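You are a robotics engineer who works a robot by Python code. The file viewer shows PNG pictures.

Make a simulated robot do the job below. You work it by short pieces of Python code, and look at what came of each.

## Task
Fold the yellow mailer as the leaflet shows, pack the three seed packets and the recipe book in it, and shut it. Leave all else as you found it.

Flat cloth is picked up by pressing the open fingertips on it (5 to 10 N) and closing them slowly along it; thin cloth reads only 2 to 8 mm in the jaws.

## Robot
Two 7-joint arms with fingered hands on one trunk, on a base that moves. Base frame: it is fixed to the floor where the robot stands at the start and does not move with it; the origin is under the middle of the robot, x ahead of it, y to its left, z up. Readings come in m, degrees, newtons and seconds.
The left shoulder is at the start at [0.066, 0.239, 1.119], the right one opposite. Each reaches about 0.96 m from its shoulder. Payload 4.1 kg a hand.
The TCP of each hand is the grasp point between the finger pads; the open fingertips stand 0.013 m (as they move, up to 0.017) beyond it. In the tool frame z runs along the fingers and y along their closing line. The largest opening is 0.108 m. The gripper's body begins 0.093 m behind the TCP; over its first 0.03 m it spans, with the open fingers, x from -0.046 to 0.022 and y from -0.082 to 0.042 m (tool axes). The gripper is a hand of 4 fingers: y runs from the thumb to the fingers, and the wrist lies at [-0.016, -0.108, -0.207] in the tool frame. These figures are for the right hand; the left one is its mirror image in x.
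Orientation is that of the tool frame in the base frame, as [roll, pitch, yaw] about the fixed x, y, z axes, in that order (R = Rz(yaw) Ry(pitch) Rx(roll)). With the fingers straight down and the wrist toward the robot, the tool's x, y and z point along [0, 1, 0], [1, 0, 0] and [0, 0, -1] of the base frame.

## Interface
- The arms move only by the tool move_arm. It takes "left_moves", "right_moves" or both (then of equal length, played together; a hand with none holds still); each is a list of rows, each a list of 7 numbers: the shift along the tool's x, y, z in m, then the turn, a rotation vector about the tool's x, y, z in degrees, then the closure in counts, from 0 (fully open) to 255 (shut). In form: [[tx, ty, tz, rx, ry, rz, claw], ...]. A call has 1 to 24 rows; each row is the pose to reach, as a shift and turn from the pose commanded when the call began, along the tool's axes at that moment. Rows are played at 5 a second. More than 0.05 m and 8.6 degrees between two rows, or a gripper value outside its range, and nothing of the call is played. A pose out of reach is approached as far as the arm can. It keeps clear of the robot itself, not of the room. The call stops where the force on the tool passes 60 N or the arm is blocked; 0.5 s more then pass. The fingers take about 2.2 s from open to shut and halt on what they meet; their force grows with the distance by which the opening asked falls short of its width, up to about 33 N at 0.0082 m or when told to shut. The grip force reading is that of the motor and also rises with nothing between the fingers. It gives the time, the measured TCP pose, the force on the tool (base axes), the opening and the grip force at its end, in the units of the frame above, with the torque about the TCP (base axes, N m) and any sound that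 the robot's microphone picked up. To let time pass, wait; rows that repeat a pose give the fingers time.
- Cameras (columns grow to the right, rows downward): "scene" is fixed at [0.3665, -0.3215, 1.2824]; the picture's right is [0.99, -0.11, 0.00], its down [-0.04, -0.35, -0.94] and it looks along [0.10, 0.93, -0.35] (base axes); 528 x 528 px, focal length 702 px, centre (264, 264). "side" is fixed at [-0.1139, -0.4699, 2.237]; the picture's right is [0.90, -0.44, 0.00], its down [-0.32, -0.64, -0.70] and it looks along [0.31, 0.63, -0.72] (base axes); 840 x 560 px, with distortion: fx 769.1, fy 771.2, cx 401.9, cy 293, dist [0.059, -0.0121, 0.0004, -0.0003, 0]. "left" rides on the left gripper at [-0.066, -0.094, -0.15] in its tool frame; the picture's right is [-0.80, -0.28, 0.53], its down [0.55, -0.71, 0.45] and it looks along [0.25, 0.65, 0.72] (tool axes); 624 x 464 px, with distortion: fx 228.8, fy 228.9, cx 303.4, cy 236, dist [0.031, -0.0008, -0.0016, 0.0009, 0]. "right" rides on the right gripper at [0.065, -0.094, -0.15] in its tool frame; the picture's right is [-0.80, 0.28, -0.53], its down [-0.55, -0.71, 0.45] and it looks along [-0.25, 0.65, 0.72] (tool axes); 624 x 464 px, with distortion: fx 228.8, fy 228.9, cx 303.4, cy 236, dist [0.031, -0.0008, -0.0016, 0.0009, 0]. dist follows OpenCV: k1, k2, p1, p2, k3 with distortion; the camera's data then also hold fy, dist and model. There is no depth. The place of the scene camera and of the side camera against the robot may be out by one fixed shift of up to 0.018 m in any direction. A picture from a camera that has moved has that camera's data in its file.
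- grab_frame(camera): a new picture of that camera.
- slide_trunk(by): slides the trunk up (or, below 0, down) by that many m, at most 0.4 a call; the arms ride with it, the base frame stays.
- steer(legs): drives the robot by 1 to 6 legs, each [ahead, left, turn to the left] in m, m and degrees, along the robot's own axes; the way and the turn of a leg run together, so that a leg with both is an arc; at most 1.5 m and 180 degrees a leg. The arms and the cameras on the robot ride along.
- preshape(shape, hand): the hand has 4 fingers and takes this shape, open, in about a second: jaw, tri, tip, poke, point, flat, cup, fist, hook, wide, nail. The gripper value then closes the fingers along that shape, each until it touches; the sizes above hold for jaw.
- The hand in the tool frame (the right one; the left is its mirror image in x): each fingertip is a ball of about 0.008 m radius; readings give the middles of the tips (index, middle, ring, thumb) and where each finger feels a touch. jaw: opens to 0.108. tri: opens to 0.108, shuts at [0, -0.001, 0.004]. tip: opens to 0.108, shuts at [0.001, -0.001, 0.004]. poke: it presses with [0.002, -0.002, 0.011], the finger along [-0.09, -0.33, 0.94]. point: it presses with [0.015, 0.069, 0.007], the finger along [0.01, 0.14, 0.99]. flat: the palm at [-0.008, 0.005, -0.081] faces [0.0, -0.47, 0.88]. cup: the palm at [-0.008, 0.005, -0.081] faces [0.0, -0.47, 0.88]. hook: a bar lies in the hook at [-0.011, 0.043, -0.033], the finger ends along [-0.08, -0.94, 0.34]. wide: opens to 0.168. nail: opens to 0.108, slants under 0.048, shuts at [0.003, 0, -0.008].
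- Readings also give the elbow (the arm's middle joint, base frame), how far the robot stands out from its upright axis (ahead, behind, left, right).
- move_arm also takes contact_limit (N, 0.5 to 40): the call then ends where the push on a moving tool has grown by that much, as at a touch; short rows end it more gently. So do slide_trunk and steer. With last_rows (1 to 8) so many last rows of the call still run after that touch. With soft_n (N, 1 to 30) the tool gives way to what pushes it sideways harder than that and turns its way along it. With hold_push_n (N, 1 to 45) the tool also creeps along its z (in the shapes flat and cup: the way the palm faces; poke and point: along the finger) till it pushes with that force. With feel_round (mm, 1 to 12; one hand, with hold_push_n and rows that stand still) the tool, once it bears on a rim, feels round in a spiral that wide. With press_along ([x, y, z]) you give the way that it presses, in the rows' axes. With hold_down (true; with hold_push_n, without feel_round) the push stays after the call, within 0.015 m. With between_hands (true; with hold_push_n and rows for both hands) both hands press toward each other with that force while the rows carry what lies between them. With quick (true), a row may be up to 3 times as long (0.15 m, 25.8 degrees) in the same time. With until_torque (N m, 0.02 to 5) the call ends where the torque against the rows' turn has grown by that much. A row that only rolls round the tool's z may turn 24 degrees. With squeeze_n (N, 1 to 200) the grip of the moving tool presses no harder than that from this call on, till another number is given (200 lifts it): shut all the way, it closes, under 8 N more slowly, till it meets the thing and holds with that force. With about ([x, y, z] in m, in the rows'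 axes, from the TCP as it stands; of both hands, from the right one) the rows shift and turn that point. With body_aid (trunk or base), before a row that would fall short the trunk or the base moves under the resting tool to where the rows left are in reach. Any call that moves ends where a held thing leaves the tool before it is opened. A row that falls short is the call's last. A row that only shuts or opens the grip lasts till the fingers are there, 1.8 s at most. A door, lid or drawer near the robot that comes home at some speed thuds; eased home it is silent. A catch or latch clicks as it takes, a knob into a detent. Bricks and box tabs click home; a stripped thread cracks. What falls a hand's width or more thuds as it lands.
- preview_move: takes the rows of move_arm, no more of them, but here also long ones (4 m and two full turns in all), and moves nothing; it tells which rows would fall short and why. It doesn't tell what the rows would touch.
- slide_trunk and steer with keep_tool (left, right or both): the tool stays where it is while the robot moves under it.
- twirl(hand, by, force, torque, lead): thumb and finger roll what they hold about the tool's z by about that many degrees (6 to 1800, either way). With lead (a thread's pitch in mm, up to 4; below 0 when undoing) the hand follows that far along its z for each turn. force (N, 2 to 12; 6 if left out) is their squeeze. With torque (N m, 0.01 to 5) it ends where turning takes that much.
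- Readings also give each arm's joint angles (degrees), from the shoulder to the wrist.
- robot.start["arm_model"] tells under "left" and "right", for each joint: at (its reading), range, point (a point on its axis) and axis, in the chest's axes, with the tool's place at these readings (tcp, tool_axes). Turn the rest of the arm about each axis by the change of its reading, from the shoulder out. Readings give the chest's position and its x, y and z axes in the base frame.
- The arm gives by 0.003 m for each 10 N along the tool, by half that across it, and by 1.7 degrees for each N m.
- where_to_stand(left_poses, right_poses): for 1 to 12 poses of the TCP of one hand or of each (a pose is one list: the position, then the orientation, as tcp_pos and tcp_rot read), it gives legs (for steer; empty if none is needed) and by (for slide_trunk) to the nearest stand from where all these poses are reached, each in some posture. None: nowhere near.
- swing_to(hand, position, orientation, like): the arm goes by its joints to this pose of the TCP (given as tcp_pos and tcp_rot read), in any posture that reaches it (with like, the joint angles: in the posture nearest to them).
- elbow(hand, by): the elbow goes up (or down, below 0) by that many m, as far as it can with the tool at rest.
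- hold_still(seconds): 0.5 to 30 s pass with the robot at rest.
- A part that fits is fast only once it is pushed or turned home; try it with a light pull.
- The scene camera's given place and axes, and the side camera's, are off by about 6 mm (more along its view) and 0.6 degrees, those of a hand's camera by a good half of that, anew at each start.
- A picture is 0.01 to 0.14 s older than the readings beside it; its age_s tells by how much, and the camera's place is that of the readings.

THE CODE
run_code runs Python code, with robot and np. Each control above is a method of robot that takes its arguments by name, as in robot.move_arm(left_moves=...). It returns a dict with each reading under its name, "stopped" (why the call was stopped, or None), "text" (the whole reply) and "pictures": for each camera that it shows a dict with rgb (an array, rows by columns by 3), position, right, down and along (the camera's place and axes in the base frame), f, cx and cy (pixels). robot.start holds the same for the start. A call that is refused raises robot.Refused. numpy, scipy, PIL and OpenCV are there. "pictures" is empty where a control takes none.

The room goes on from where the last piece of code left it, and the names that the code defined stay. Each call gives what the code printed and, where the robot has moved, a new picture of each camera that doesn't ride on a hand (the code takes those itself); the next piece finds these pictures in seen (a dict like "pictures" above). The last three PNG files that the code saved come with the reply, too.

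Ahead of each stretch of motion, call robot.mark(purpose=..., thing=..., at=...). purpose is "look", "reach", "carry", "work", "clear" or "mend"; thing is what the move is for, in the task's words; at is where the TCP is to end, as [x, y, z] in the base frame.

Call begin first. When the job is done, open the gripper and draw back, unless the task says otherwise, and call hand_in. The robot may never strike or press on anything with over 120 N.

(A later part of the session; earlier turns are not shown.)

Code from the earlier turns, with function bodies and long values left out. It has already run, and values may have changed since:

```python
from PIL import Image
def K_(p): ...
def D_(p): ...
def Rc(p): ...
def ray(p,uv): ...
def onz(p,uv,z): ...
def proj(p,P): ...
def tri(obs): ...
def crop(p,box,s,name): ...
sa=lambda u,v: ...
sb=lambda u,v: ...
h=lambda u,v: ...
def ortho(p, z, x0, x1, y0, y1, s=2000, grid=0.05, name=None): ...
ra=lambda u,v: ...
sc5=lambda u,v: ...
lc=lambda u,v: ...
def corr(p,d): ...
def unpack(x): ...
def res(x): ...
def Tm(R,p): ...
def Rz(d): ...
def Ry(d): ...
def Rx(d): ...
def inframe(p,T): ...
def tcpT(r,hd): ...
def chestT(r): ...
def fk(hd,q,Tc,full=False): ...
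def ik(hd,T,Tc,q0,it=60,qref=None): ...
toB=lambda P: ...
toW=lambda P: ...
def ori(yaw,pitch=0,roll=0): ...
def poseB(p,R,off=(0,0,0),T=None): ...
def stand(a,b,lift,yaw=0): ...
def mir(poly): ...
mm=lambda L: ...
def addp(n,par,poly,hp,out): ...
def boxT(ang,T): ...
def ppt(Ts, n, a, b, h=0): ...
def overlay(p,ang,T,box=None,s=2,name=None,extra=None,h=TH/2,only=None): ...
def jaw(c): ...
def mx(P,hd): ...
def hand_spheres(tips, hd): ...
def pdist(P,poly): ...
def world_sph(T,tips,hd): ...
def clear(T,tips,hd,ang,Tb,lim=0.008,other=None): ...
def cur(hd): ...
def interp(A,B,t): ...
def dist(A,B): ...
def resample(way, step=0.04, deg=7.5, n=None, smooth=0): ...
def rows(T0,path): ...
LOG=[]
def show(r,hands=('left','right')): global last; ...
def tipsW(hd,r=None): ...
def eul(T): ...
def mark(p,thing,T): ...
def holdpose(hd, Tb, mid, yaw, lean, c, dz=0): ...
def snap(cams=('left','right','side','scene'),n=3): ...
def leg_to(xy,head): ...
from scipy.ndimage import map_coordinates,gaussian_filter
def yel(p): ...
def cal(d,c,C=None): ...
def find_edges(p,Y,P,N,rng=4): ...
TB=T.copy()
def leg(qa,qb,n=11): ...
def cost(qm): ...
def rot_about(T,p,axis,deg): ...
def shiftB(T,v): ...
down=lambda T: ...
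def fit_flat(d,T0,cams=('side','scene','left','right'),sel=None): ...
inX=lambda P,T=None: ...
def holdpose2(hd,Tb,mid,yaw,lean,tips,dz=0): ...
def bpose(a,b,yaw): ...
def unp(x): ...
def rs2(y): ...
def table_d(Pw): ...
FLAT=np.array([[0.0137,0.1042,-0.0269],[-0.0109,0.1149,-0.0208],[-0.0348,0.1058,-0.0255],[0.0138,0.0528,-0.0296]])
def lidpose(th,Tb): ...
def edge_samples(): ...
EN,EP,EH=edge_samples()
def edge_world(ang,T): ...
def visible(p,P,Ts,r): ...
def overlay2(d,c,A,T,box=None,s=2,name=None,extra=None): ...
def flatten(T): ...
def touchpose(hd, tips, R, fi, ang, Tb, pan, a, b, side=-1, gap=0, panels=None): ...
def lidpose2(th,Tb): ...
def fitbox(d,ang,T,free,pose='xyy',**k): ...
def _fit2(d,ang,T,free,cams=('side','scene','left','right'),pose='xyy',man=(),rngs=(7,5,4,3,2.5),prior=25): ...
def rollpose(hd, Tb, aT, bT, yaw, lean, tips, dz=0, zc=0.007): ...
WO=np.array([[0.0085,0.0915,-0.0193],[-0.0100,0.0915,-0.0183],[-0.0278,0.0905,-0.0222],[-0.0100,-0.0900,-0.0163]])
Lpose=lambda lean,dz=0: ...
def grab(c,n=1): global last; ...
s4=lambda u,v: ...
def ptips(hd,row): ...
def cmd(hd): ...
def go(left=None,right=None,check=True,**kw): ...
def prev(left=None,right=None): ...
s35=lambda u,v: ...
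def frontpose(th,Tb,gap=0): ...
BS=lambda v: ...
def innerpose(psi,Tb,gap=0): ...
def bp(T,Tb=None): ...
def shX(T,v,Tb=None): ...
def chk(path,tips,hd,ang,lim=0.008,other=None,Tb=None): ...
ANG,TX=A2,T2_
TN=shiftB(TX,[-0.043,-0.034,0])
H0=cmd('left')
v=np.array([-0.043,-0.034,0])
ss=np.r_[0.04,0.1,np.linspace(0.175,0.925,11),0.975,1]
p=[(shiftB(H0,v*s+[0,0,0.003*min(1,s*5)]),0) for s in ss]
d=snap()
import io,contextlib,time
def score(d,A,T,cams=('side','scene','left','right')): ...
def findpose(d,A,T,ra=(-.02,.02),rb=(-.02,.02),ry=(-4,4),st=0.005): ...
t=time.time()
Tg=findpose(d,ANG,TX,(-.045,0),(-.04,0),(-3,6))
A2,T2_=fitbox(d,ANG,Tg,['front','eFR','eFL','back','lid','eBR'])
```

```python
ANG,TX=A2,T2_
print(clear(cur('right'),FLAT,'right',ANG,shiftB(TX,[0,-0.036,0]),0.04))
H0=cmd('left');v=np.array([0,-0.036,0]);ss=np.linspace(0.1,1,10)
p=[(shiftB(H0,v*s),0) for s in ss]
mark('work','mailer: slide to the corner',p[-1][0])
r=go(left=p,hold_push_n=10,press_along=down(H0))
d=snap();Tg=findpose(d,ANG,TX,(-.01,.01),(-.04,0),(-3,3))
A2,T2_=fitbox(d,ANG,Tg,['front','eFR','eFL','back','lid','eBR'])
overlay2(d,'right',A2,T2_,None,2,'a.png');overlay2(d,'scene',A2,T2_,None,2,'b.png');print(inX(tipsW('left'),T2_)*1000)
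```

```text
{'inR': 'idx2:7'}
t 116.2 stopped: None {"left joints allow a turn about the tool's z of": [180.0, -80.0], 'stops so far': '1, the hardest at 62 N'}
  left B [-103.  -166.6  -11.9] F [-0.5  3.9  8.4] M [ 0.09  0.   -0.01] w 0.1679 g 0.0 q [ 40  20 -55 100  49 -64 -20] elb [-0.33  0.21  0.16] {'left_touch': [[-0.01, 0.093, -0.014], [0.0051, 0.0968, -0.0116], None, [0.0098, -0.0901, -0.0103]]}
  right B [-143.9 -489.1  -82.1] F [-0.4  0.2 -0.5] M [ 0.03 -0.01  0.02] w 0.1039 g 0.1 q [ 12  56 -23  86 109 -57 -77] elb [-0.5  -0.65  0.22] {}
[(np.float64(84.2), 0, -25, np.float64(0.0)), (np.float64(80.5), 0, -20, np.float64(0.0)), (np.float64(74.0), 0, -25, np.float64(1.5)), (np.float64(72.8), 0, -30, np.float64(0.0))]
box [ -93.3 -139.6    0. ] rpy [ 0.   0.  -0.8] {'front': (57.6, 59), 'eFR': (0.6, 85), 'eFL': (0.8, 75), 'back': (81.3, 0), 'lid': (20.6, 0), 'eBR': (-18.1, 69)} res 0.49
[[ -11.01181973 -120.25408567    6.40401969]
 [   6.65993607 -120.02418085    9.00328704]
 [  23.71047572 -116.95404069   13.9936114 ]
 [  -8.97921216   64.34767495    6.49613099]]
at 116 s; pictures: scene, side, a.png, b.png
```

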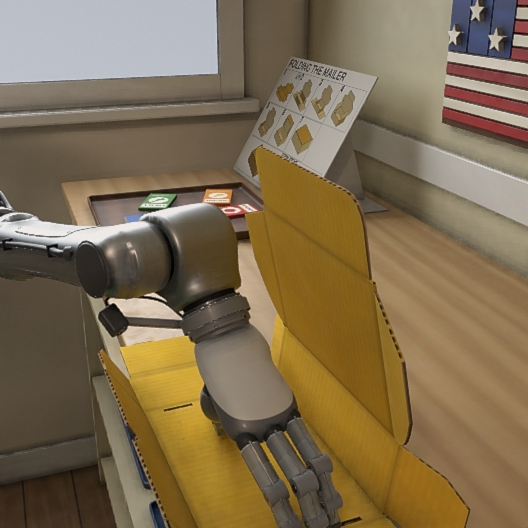

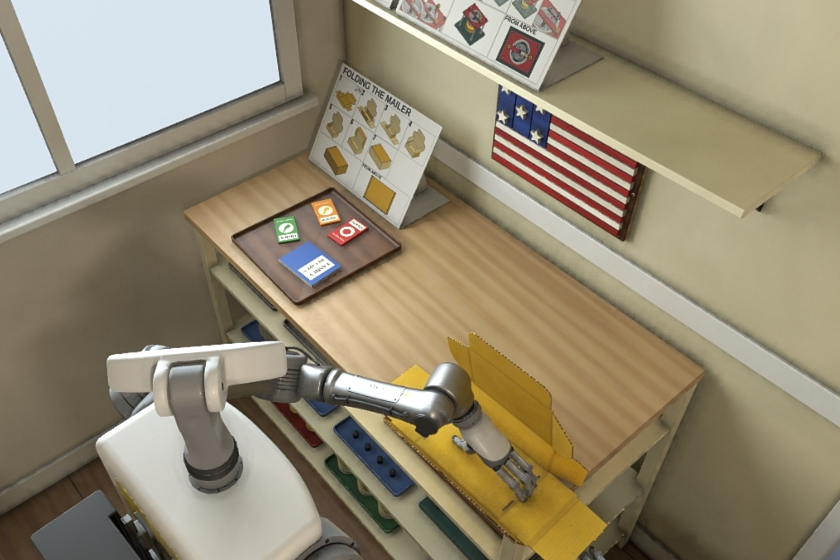

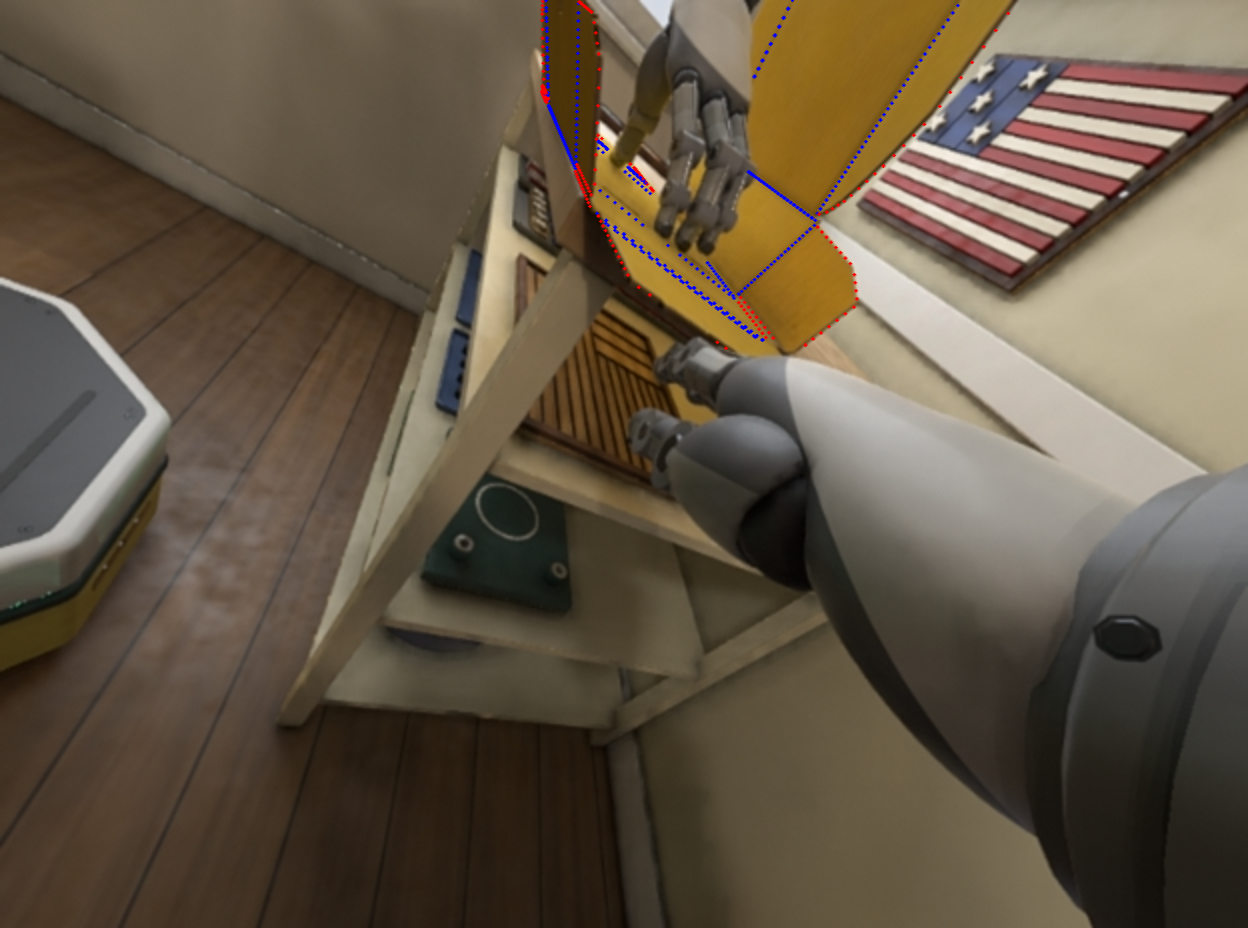

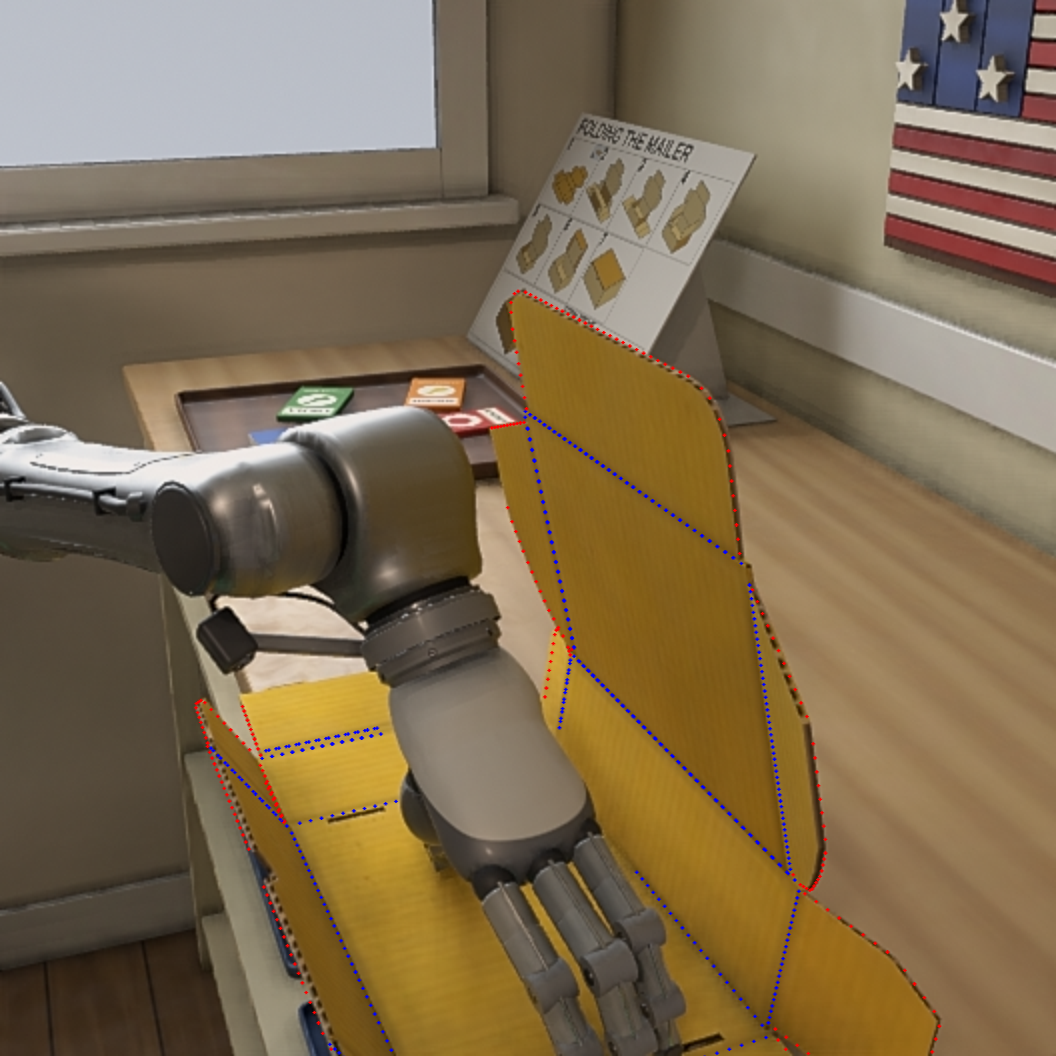

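```python
ANG,TX=A2,T2_
def innerpose(psi,Tb,gap=0):
    f=lambda v:np.interp(psi,[0,20,45,90,130,178],v)
    R=ori(f([66,66,68,72,74,74]),f([16,16,14,5,-5,-15]),0);c1=min(psi*0.95,150);A={'spR':c1,'inR':psi-c1}
    return touchpose('right',FLAT,R,1,A,Tb,'inR',-0.002,-BS(197)-0.046,gap=gap),A
Hp=rollpose('left',TX,-0.004,0.0255,-88,3,WO)
print(inX(mx(WO,'left')@Hp[:3,:3].T+Hp[:3,3])*1000)
H0=cmd('left');R0=cmd('right');I0=innerpose(0,TX,0.007)[0]
pl=[(shX(H0,[0,0,0.006]),0),(shX(interp(H0,Hp,.1),[0,0,0.016]),0),(shX(interp(H0,Hp,.55),[0,0,0.018]),0),(shX(Hp,[0,0,0.012]),0),(shX(Hp,[0,0,0.003]),0)]
pr_=resample([(R0,0),(I0,0)],n=5)
chk(pl,WO,'left',ANG,0.02);chk(pr_,FLAT,'right',ANG,0.02)
for psi in (20,45,70,90,105,115,125):
    T,A=innerpose(psi,TX);AA={**ANG,**A};print(psi,bp(T),clear(T,FLAT,'right',AA,TX,0.015,other=(Hp,WO,'left')),clear(Hp,WO,'left',AA,TX,0.02).get('inR'))
print(prev(left=pl,right=pr_))
```

```text
[[ -16.28565199 -156.55094519    7.12693342]
 [   2.23003311 -155.90404453    7.09652074]
 [  19.75769073 -154.34198066   11.93296311]
 [  -4.           25.5           7.        ]]
0 [-11.0, -28.0, -10.0] [-84.0, -0.0, 8.0] 0 {'base': 'th2:0', 'outR': 'idx2:0', 'table': 'th2:2'}
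1 [-11.0, -32.0, 1.0] [-85.0, -0.0, 7.0] 0 {'base': 'th2:11', 'outR': 'idx2:11', 'table': 'th2:13'}
2 [-10.0, -48.0, 5.0] [-86.0, -0.0, 5.0] 0 {'base': 'th2:15', 'tuck': 'wrist:20', 'outR': 'idx2:15', 'table': 'idx2:17'}
3 [-10.0, -65.0, 1.0] [-88.0, -1.0, 3.0] 0 {'base': 'th2:11', 'lid': 'wrist:9', 'tuck': 'wrist:9', 'outR': 'mid2:11', 'table': 'th2:13'}
4 [-10.0, -65.0, -8.0] [-88.0, -1.0, 3.0] 0 {'base': 'th2:2', 'lid': 'wrist:11', 'tuck': 'wrist:11', 'outR': 'midT:2', 'table': 'th2:4'}
0 [-49.0, -347.0, -82.0] [69.0, 16.0, -0.0] 0 {'inR': 'idx2:10'}
1 [-50.0, -344.0, -82.0] [68.0, 16.0, -0.0] 0 {'inR': 'idx2:9'}
2 [-52.0, -342.0, -82.0] [68.0, 16.0, -0.0] 0 {'inR': 'idx2:8'}
3 [-53.0, -339.0, -82.0] [67.0, 16.0, -0.0] 0 {'inR': 'idx2:7'}
4 [-55.0, -336.0, -82.0] [66.0, 16.0, 0.0] 0 {'inR': 'idx2:7'}
20 ([-55.0, -337.0, -46.0], 'yaw/pitch/roll', [66.0, 16.0, 0.0]) {'inR': 'idx2:-0'} None
45 ([-52.0, -331.0, -18.0], 'yaw/pitch/roll', [68.0, 14.0, 0.0]) {'inR': 'idx2:-0'} None
70 ([-50.0, -319.0, 8.0], 'yaw/pitch/roll', [70.0, 9.0, -0.0]) {'inR': 'mid2:-0'} None
90 ([-47.0, -305.0, 22.0], 'yaw/pitch/roll', [72.0, 5.0, 0.0]) {'inR': 'mid2:-0'} None
105 ([-46.0, -293.0, 30.0], 'yaw/pitch/roll', [73.0, 1.0, 0.0]) {'inR': 'mid2:-0', 'other': 'mid2-mid2:28'} None
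115 ([-46.0, -285.0, 33.0], 'yaw/pitch/roll', [73.0, -1.0, 0.0]) {'inR': 'mid2:-0', 'other': 'mid2-mid2:19'} mid1:16
125 ([-45.0, -277.0, 35.0], 'yaw/pitch/roll', [74.0, -4.0, 0.0]) {'inR': 'mid2:-0', 'other': 'mid2-mid2:10'} mid1:4
every row is in reach
True
at 116 s; pictures: scene, side
```

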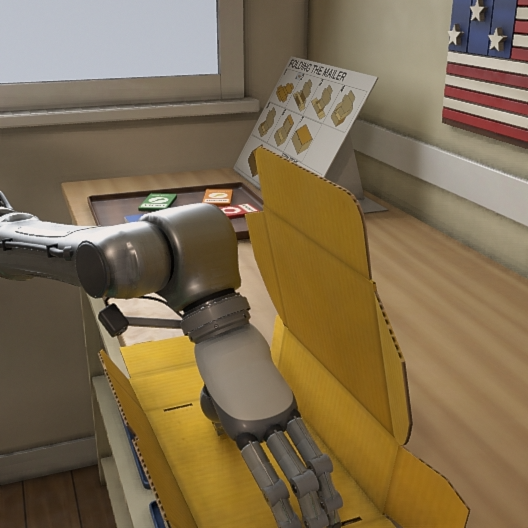

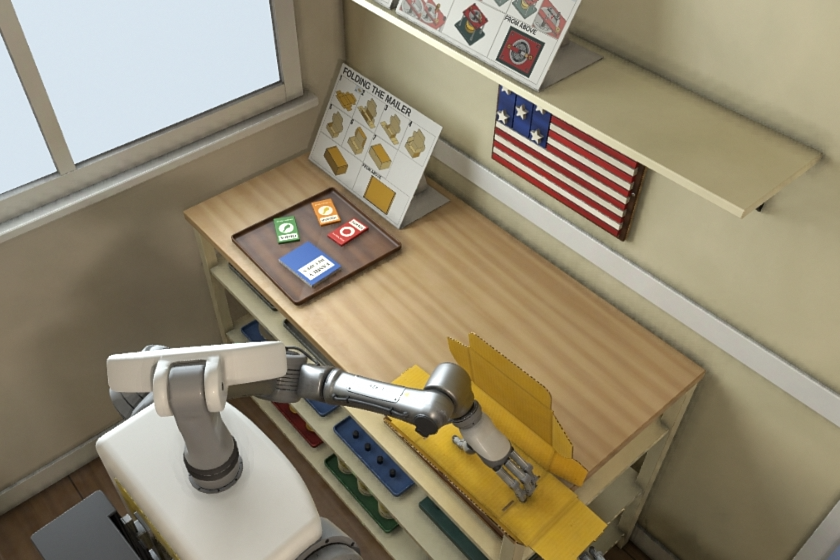

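```python
Hp=rollpose('left',TX,-0.006,0.025,-87,6,WO)
pl=[(shX(H0,[0,0,0.007]),0),(shX(interp(H0,Hp,.1),[0,0,0.016]),0),(shX(interp(H0,Hp,.6),[0,0,0.017]),0),(shX(Hp,[0,0,0.010]),0),(shX(Hp,[0,0,0.002]),0)]
mark('reach','mailer: hold the right outer wall down',Hp)
r=go(left=pl,right=pr_)
H1=pl[-1][0]
mark('work','mailer: hold the right outer wall down',Hp)
r=go(left=[(shX(H1,[0,0,-0.003]),0),(shX(H1,[0,0,-0.006]),0)]+[(shX(H1,[0,0,-0.007]),0)]*2,hold_push_n=23,hold_down=True,press_along=down(H1))
d=snap();A2,T2_=fitbox(d,ANG,TX,['front','eFR','eFL','back','lid','eBR'])
overlay2(d,'right',A2,T2_,None,2,'a.png');print(inX(tipsW('left'),T2_)*1000)
```

```text
t 118.3 stopped: None {"left joints allow a turn about the tool's z of": [170.0, -80.0], "right joints allow a turn about the tool's z of": [30.0, -150.0], 'stops so far': '1, the hardest at 62 N'}
  left B [-103.7 -204.9   -9.4] F [ 0.2  0.4 -0.8] M [-0.01 -0.02  0.  ] w 0.1672 g 0.0 q [ 43  16 -56  95  52 -64 -21] elb [-0.31  0.18  0.17] {}
  right B [-152.8 -474.8  -83.4] F [ 0.9 -0.3  0. ] M [ 0.    0.   -0.01] w 0.1039 g 0.2 q [  8  57 -23  92 106 -51 -71] elb [-0.52 -0.65  0.22] {}
t 119.6 stopped: None {'left_still pressing with': 23, "left joints allow a turn about the tool's z of": [160.0, -70.0], 'stops so far': '1, the hardest at 62 N'}
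  left B [-102.2 -204.5  -12.8] F [-3.   4.5 25.2] M [-0.01 -0.09  0.01] w 0.168 g 0.1 q [ 43  16 -56  94  52 -63 -22] elb [-0.32  0.18  0.17] {'left_touch': [[-0.0095, 0.0944, -0.0143], [0.0043, 0.0973, -0.0116], None, [0.0107, -0.0912, -0.011]]}
  right B [-153.7 -475.8  -81.9] F [-0.6 -0.   0.2] M [0.   0.01 0.  ] w 0.1039 g 0.0 q [  9  57 -23  92 107 -51 -71] elb [-0.52 -0.65  0.21] {}
box [ -93.3 -139.8    0. ] rpy [ 0.  0. -1.] {'front': (57.7, 62), 'eFR': (0.2, 85), 'eFL': (-0.1, 68), 'back': (81.2, 0), 'lid': (20.8, 0), 'eBR': (-18.2, 69)} res 0.52
[[ -12.9482024  -158.09597304    5.60505937]
 [   5.87895165 -157.08078741    7.95403117]
 [  21.67017147 -155.93396495   12.86342775]
 [  -4.07659878   26.25424944    5.14666933]]
at 120 s; pictures: scene, side, a.png
```

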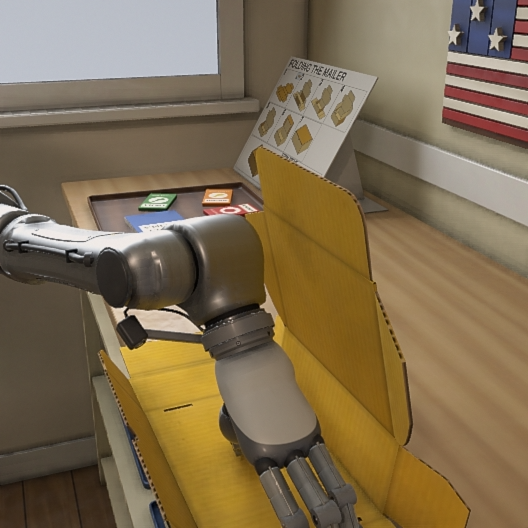

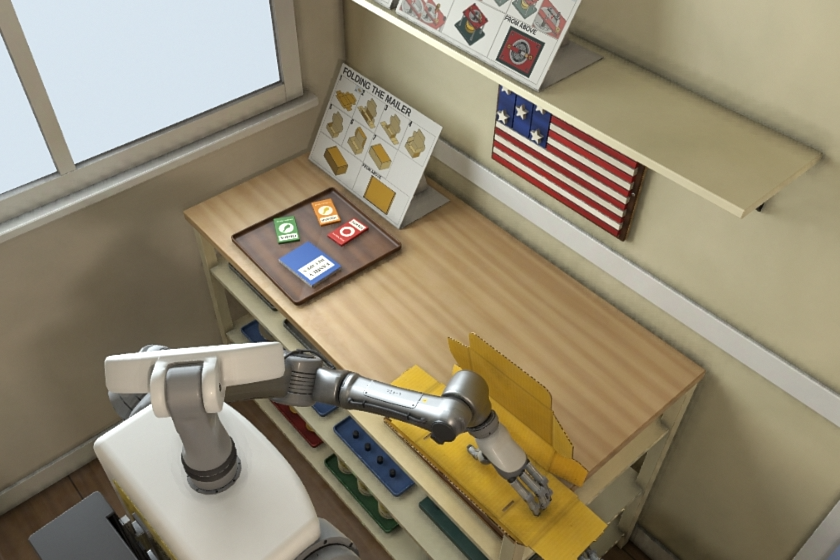

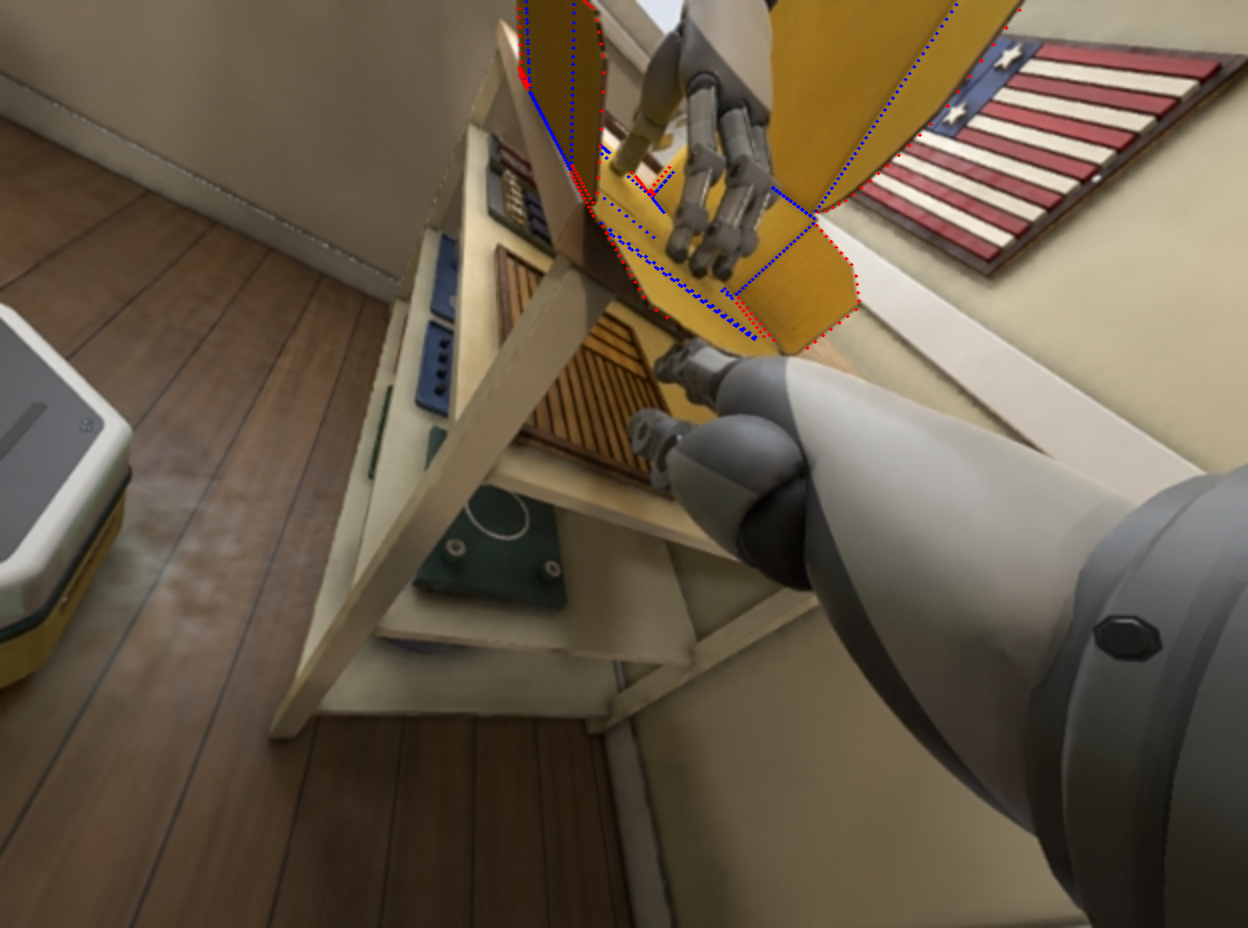

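```python
ANG,TX=A2,T2_
ps=[0,5,11,18,26,35,45,55,65,75,85,94,100]
p=[(innerpose(s,TX)[0],0) for s in ps]
mark('work','mailer: crease the right inner wall',p[-1][0])
r=go(right=p)
d=snap();A0={**ANG,'spR':92,'inR':4,'outR':0}
A2,T2_=fitbox(d,A0,TX,['spR','outR','front','eFR','back','eBR'])
overlay2(d,'right',A2,T2_,None,2,'a.png');overlay2(d,'left',A2,T2_,None,2,'b.png');print(inX(tipsW('left'),T2_)*1000)
```

```text
t 122.7 stopped: None {'left_still pressing with': 23, "right joints allow a turn about the tool's z of": [130.0, -170.0], 'stops so far': '1, the hardest at 62 N'}
  left B [-102.1 -205.4  -11.6] F [ 0.9  2.5 22.5] M [-0.   -0.08  0.01] w 0.1681 g 0.2 q [ 43  16 -56  94  52 -64 -22] elb [-0.32  0.18  0.17] {'left_touch': [[-0.0102, 0.0935, -0.0139], [0.005, 0.0968, -0.0126], None, [0.01, -0.0903, -0.0112]]}
  right B [-146.3 -435.6   28.2] F [ 0.2 -1.7 -0.3] M [ 0.08  0.02 -0.14] w 0.0004 g 0.1 q [ 20  67 -31 112  92 -56 -42] elb [-0.48 -0.68  0.28] {'right_touch': [None, [-0.0081, 0.1238, -0.0207], None, None]}
box [ -93.2 -140.2    0. ] rpy [ 0.  0. -1.] {'spR': (97.5, 4), 'outR': (0.0, 42), 'front': (58.2, 103), 'eFR': (-0.9, 93), 'back': (81.2, 0), 'eBR': (-18.5, 22)} res 0.56
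[[ -13.73908355 -156.71197311    6.76764163]
 [   5.25569415 -157.13775797    8.38848324]
 [  21.97303393 -156.29038081   14.18093546]
 [  -4.24856948   25.81758055    6.17419319]]
at 123 s; pictures: scene, side, a.png, b.png
```

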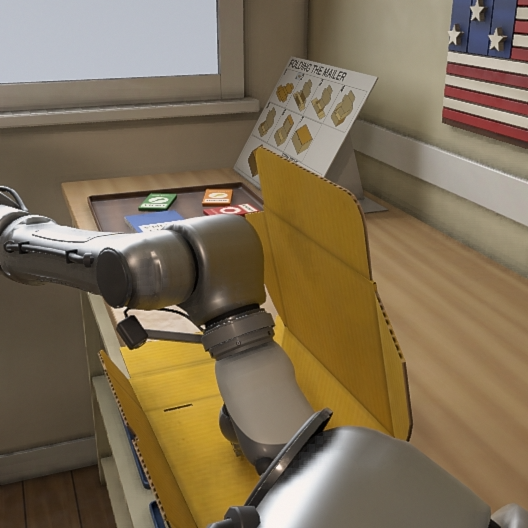

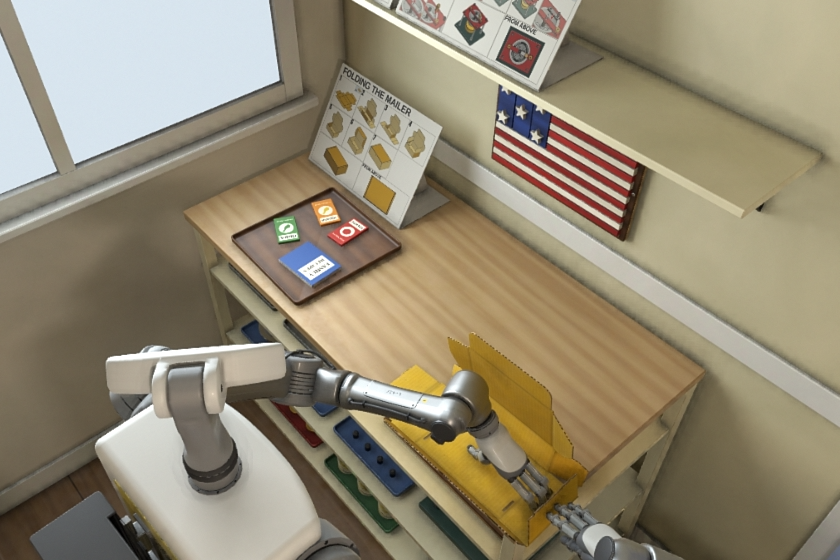

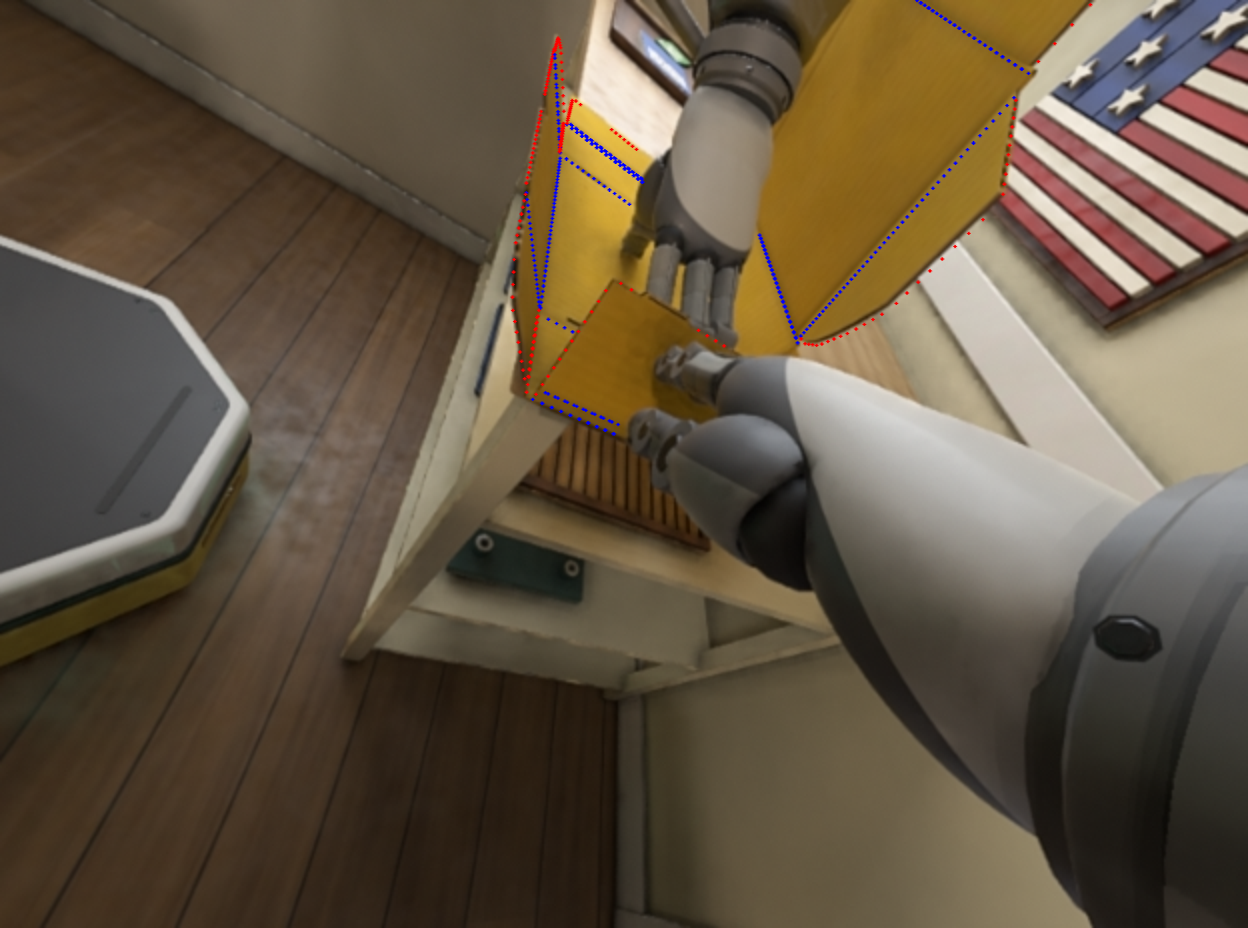

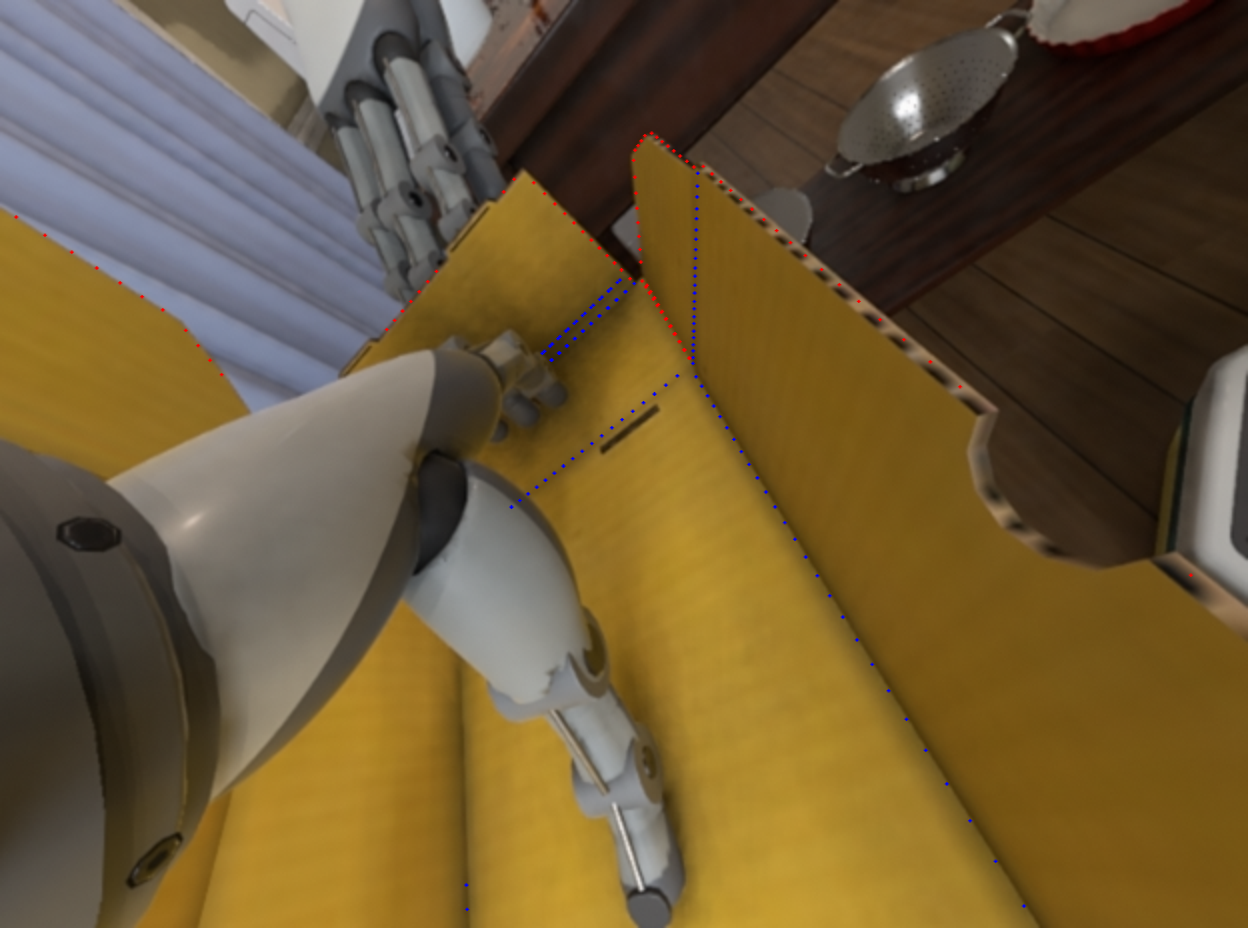

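```python
TX=T2_;ANG={**A2,'spR':96,'inR':4,'outR':0}
H0=cmd('left');th=H0[:3,:3]@mx(WO,'left')[3]+H0[:3,3];ax=TX[:3,:3]@np.array([-1.,0,0])
ls=[4,11,18,25,30,32,32,32,32,32,32,32]
ps=[100,100,103,109,118,129,140,150,159,167,174,179]
pl=[(rot_about(H0,th,ax,a),0) for a in ls];pr_=[(innerpose(s,TX)[0],0) for s in ps]
for (L,_),(R_,_),s in zip(pl,pr_,ps):
    AA={**ANG,**innerpose(s,TX)[1]};print(s,bp(L)[0],clear(L,WO,'left',AA,TX,0.02),'|',bp(R_)[0],clear(R_,FLAT,'right',AA,TX,0.015,other=(L,WO,'left')))
prev(left=pl,right=pr_)
```

```text
100 [-9.0, -65.0, -16.0] {'base': 'th2:-8', 'outR': 'idx2:-0', 'table': 'th2:-11'} | [-47.0, -297.0, 28.0] {'inR': 'mid2:-0'}
100 [-9.0, -66.0, -5.0] {'base': 'th2:-8', 'table': 'th2:-11'} | [-47.0, -297.0, 28.0] {'inR': 'mid2:-0'}
103 [-9.0, -65.0, 6.0] {'base': 'th2:-8', 'table': 'th2:-11'} | [-46.0, -295.0, 29.0] {'inR': 'mid2:-0', 'other': 'mid2-mid2:27'}
109 [-9.0, -63.0, 17.0] {'base': 'th2:-8', 'inR': 'idx2:19', 'table': 'th2:-11'} | [-46.0, -290.0, 31.0] {'inR': 'mid2:-0'}
118 [-9.0, -61.0, 25.0] {'base': 'th2:-8', 'table': 'th2:-11'} | [-45.0, -283.0, 34.0] {'inR': 'mid2:-0'}
129 [-9.0, -60.0, 28.0] {'base': 'th2:-8', 'table': 'th2:-11'} | [-45.0, -274.0, 35.0] {'inR': 'mid2:-0'}
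140 [-9.0, -60.0, 28.0] {'base': 'th2:-8', 'table': 'th2:-11'} | [-45.0, -266.0, 34.0] {'inR': 'mid2:-0'}
150 [-9.0, -60.0, 28.0] {'base': 'th2:-8', 'table': 'th2:-11'} | [-45.0, -259.0, 32.0] {'inR': 'mid2:-0'}
159 [-9.0, -60.0, 28.0] {'base': 'th2:-8', 'table': 'th2:-11'} | [-45.0, -254.0, 29.0] {'inR': 'mid2:-0'}
167 [-9.0, -60.0, 28.0] {'base': 'th2:-8', 'table': 'th2:-11'} | [-45.0, -251.0, 27.0] {'outR': 'mid2:14', 'inR': 'mid2:-0'}
174 [-9.0, -60.0, 28.0] {'base': 'th2:-8', 'table': 'th2:-11'} | [-45.0, -249.0, 24.0] {'outR': 'mid2:8', 'inR': 'mid2:-0', 'table': 'mid2:10'}
179 [-9.0, -60.0, 28.0] {'base': 'th2:-8', 'table': 'th2:-11'} | [-45.0, -248.0, 22.0] {'outR': 'mid2:4', 'inR': 'mid2:-0', 'table': 'mid2:6'}
every row is in reach
at 123 s; pictures: scene, side
```

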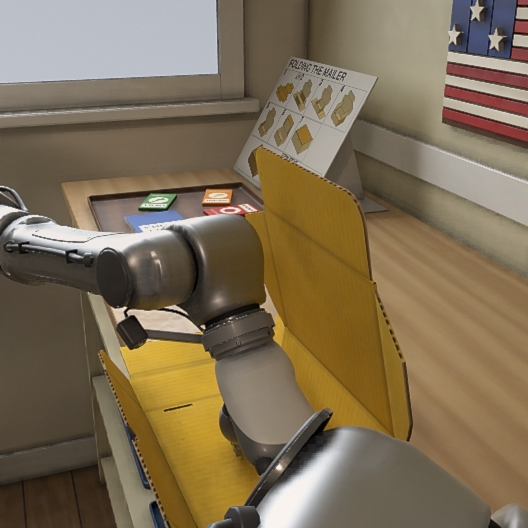

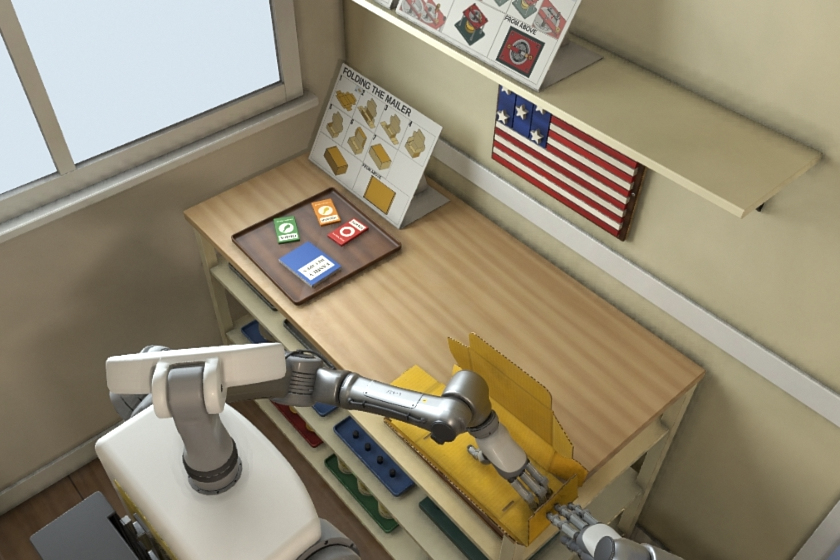

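```python
ls=[4,11,18,24,28,30,30,30,30,30,30,30]
pl=[(rot_about(H0,th,ax,a),0) for a in ls]
mark('work','mailer: crease the right inner wall',pr_[-1][0])
r=go(left=pl,right=pr_)
d=snap();A0={**ANG,'spR':150,'inR':25,'outR':0}
A2,T2_=fitbox(d,A0,TX,['inR','front','eFR','back','eBR'])
overlay2(d,'right',A2,T2_,None,2,'a.png');overlay2(d,'left',A2,T2_,None,2,'b.png');print(inX(tipsW('left'),T2_)*1000,inX(tipsW('right'),T2_)*1000)
```

```text
t 125.6 stopped: None {"left joints allow a turn about the tool's z of": [360.0, -60.0], "right joints allow a turn about the tool's z of": [110.0, -180.0], 'stops so far': '1, the hardest at 62 N'}
  left B [-101.7 -200.4   32.1] F [-0.3 -1.1 17. ] M [ 1.54 -0.05  0.04] w 0.1679 g 0.0 q [ 34  22 -45  99  73 -47 -39] elb [-0.36  0.23  0.14] {'left_touch': [None, None, None, [0.0103, -0.0925, -0.0125]]}
  right B [-141.6 -387.6   23.3] F [-0.4 -1.3  1.7] M [ 0.28 -0.15 -0.05] w 0.1037 g 0.0 q [ 32  61 -44 116  73 -69 -22] elb [-0.42 -0.65  0.27] {'right_touch': [None, [-0.0109, 0.1203, -0.0195], None, None]}
box [ -93.3 -139.7    0. ] rpy [ 0.  0. -1.] {'inR': (19.8, 65), 'front': (57.9, 75), 'eFR': (-0.7, 88), 'back': (81.2, 0), 'eBR': (-17.5, 19)} res 0.59
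[[ -13.31603822 -133.67196387   90.325022  ]
 [   5.68417223 -133.3420015    91.90398605]
 [  22.42180287 -129.96463551   96.61409427]
 [  -3.78424575   28.27430865    6.12282637]] [[ -26.69856279 -142.03065608   23.19541668]
 [   0.06700921 -136.9366573    19.2972977 ]
 [  19.17576582 -155.10489662   23.0216099 ]
 [ -40.91795393 -188.01734233   37.61358589]]
at 126 s; pictures: scene, side, a.png, b.png
```

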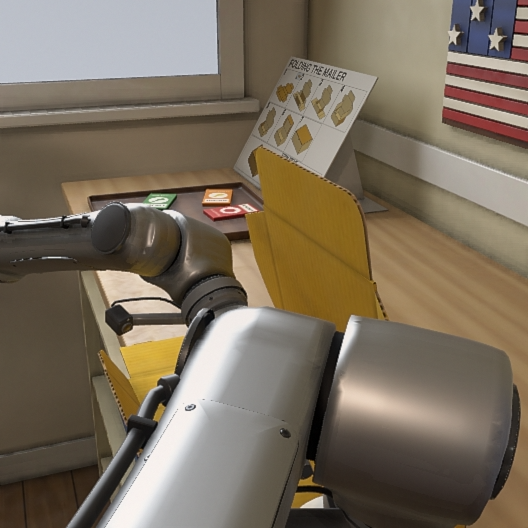

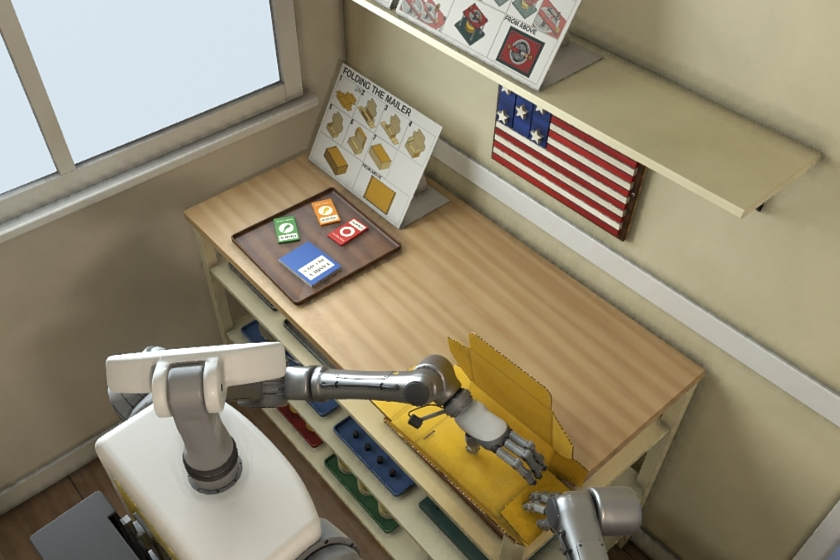

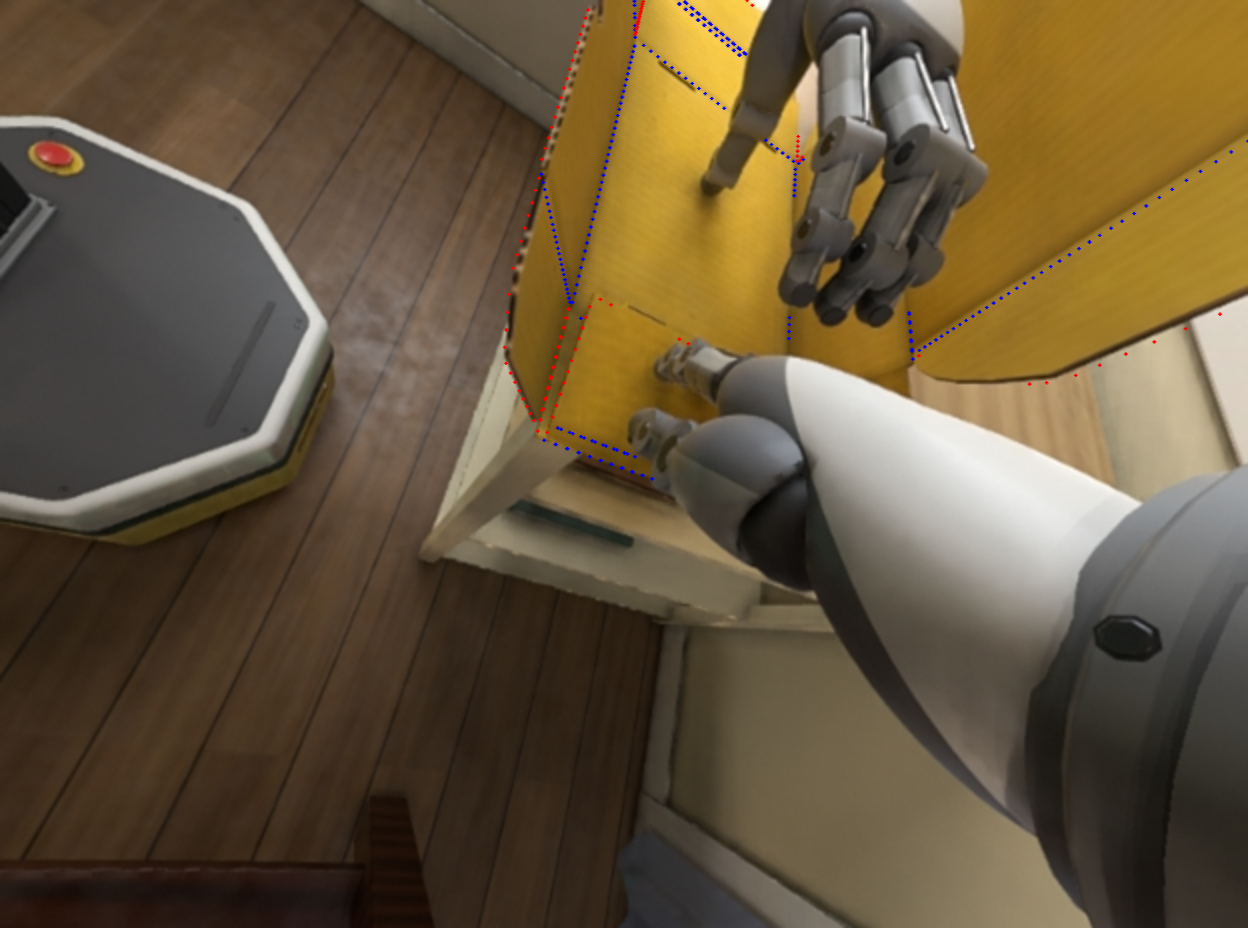

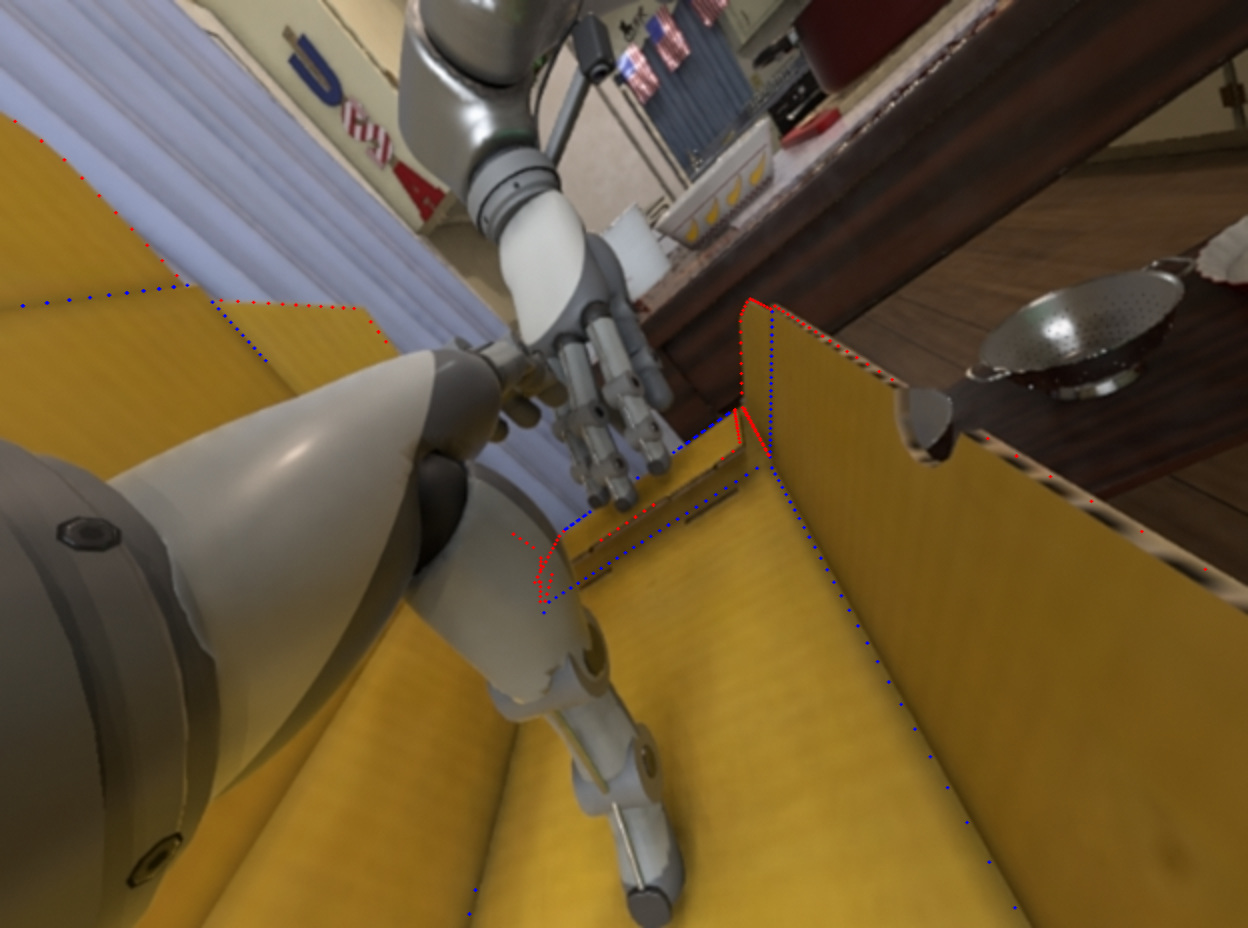

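```python
d=snap(('right','left'),8)
def zoom(d,c,box,s,name,gain=1.0):
    im=d[c]['rgb'][box[1]:box[3],box[0]:box[2]].astype(float)
    if gain!=1: im=(im-im.mean((0,1)))*gain+im.mean((0,1))
    Image.fromarray(np.clip(im,0,255).astype('u1')).resize(((box[2]-box[0])*s,(box[3]-box[1])*s),Image.BICUBIC).save(name)
zoom(d,'right',(245,135,345,245),9,'a.png',1.3);zoom(d,'left',(320,180,400,260),12,'b.png',1.3)
A3,T3=fitbox(d,{**A2,'spR':90,'inR':80},T2_,['spR','inR'],pose='none')
overlay2(d,'right',A3,T3,(245,135,345,245),9,'c.png');
```

```text
box [ -93.3 -139.7    0. ] rpy [ 0.  0. -1.] {'spR': (82.4, 1), 'inR': (80.9, 27)} res 0.74
at 126 s; pictures: a.png, b.png, c.png
```

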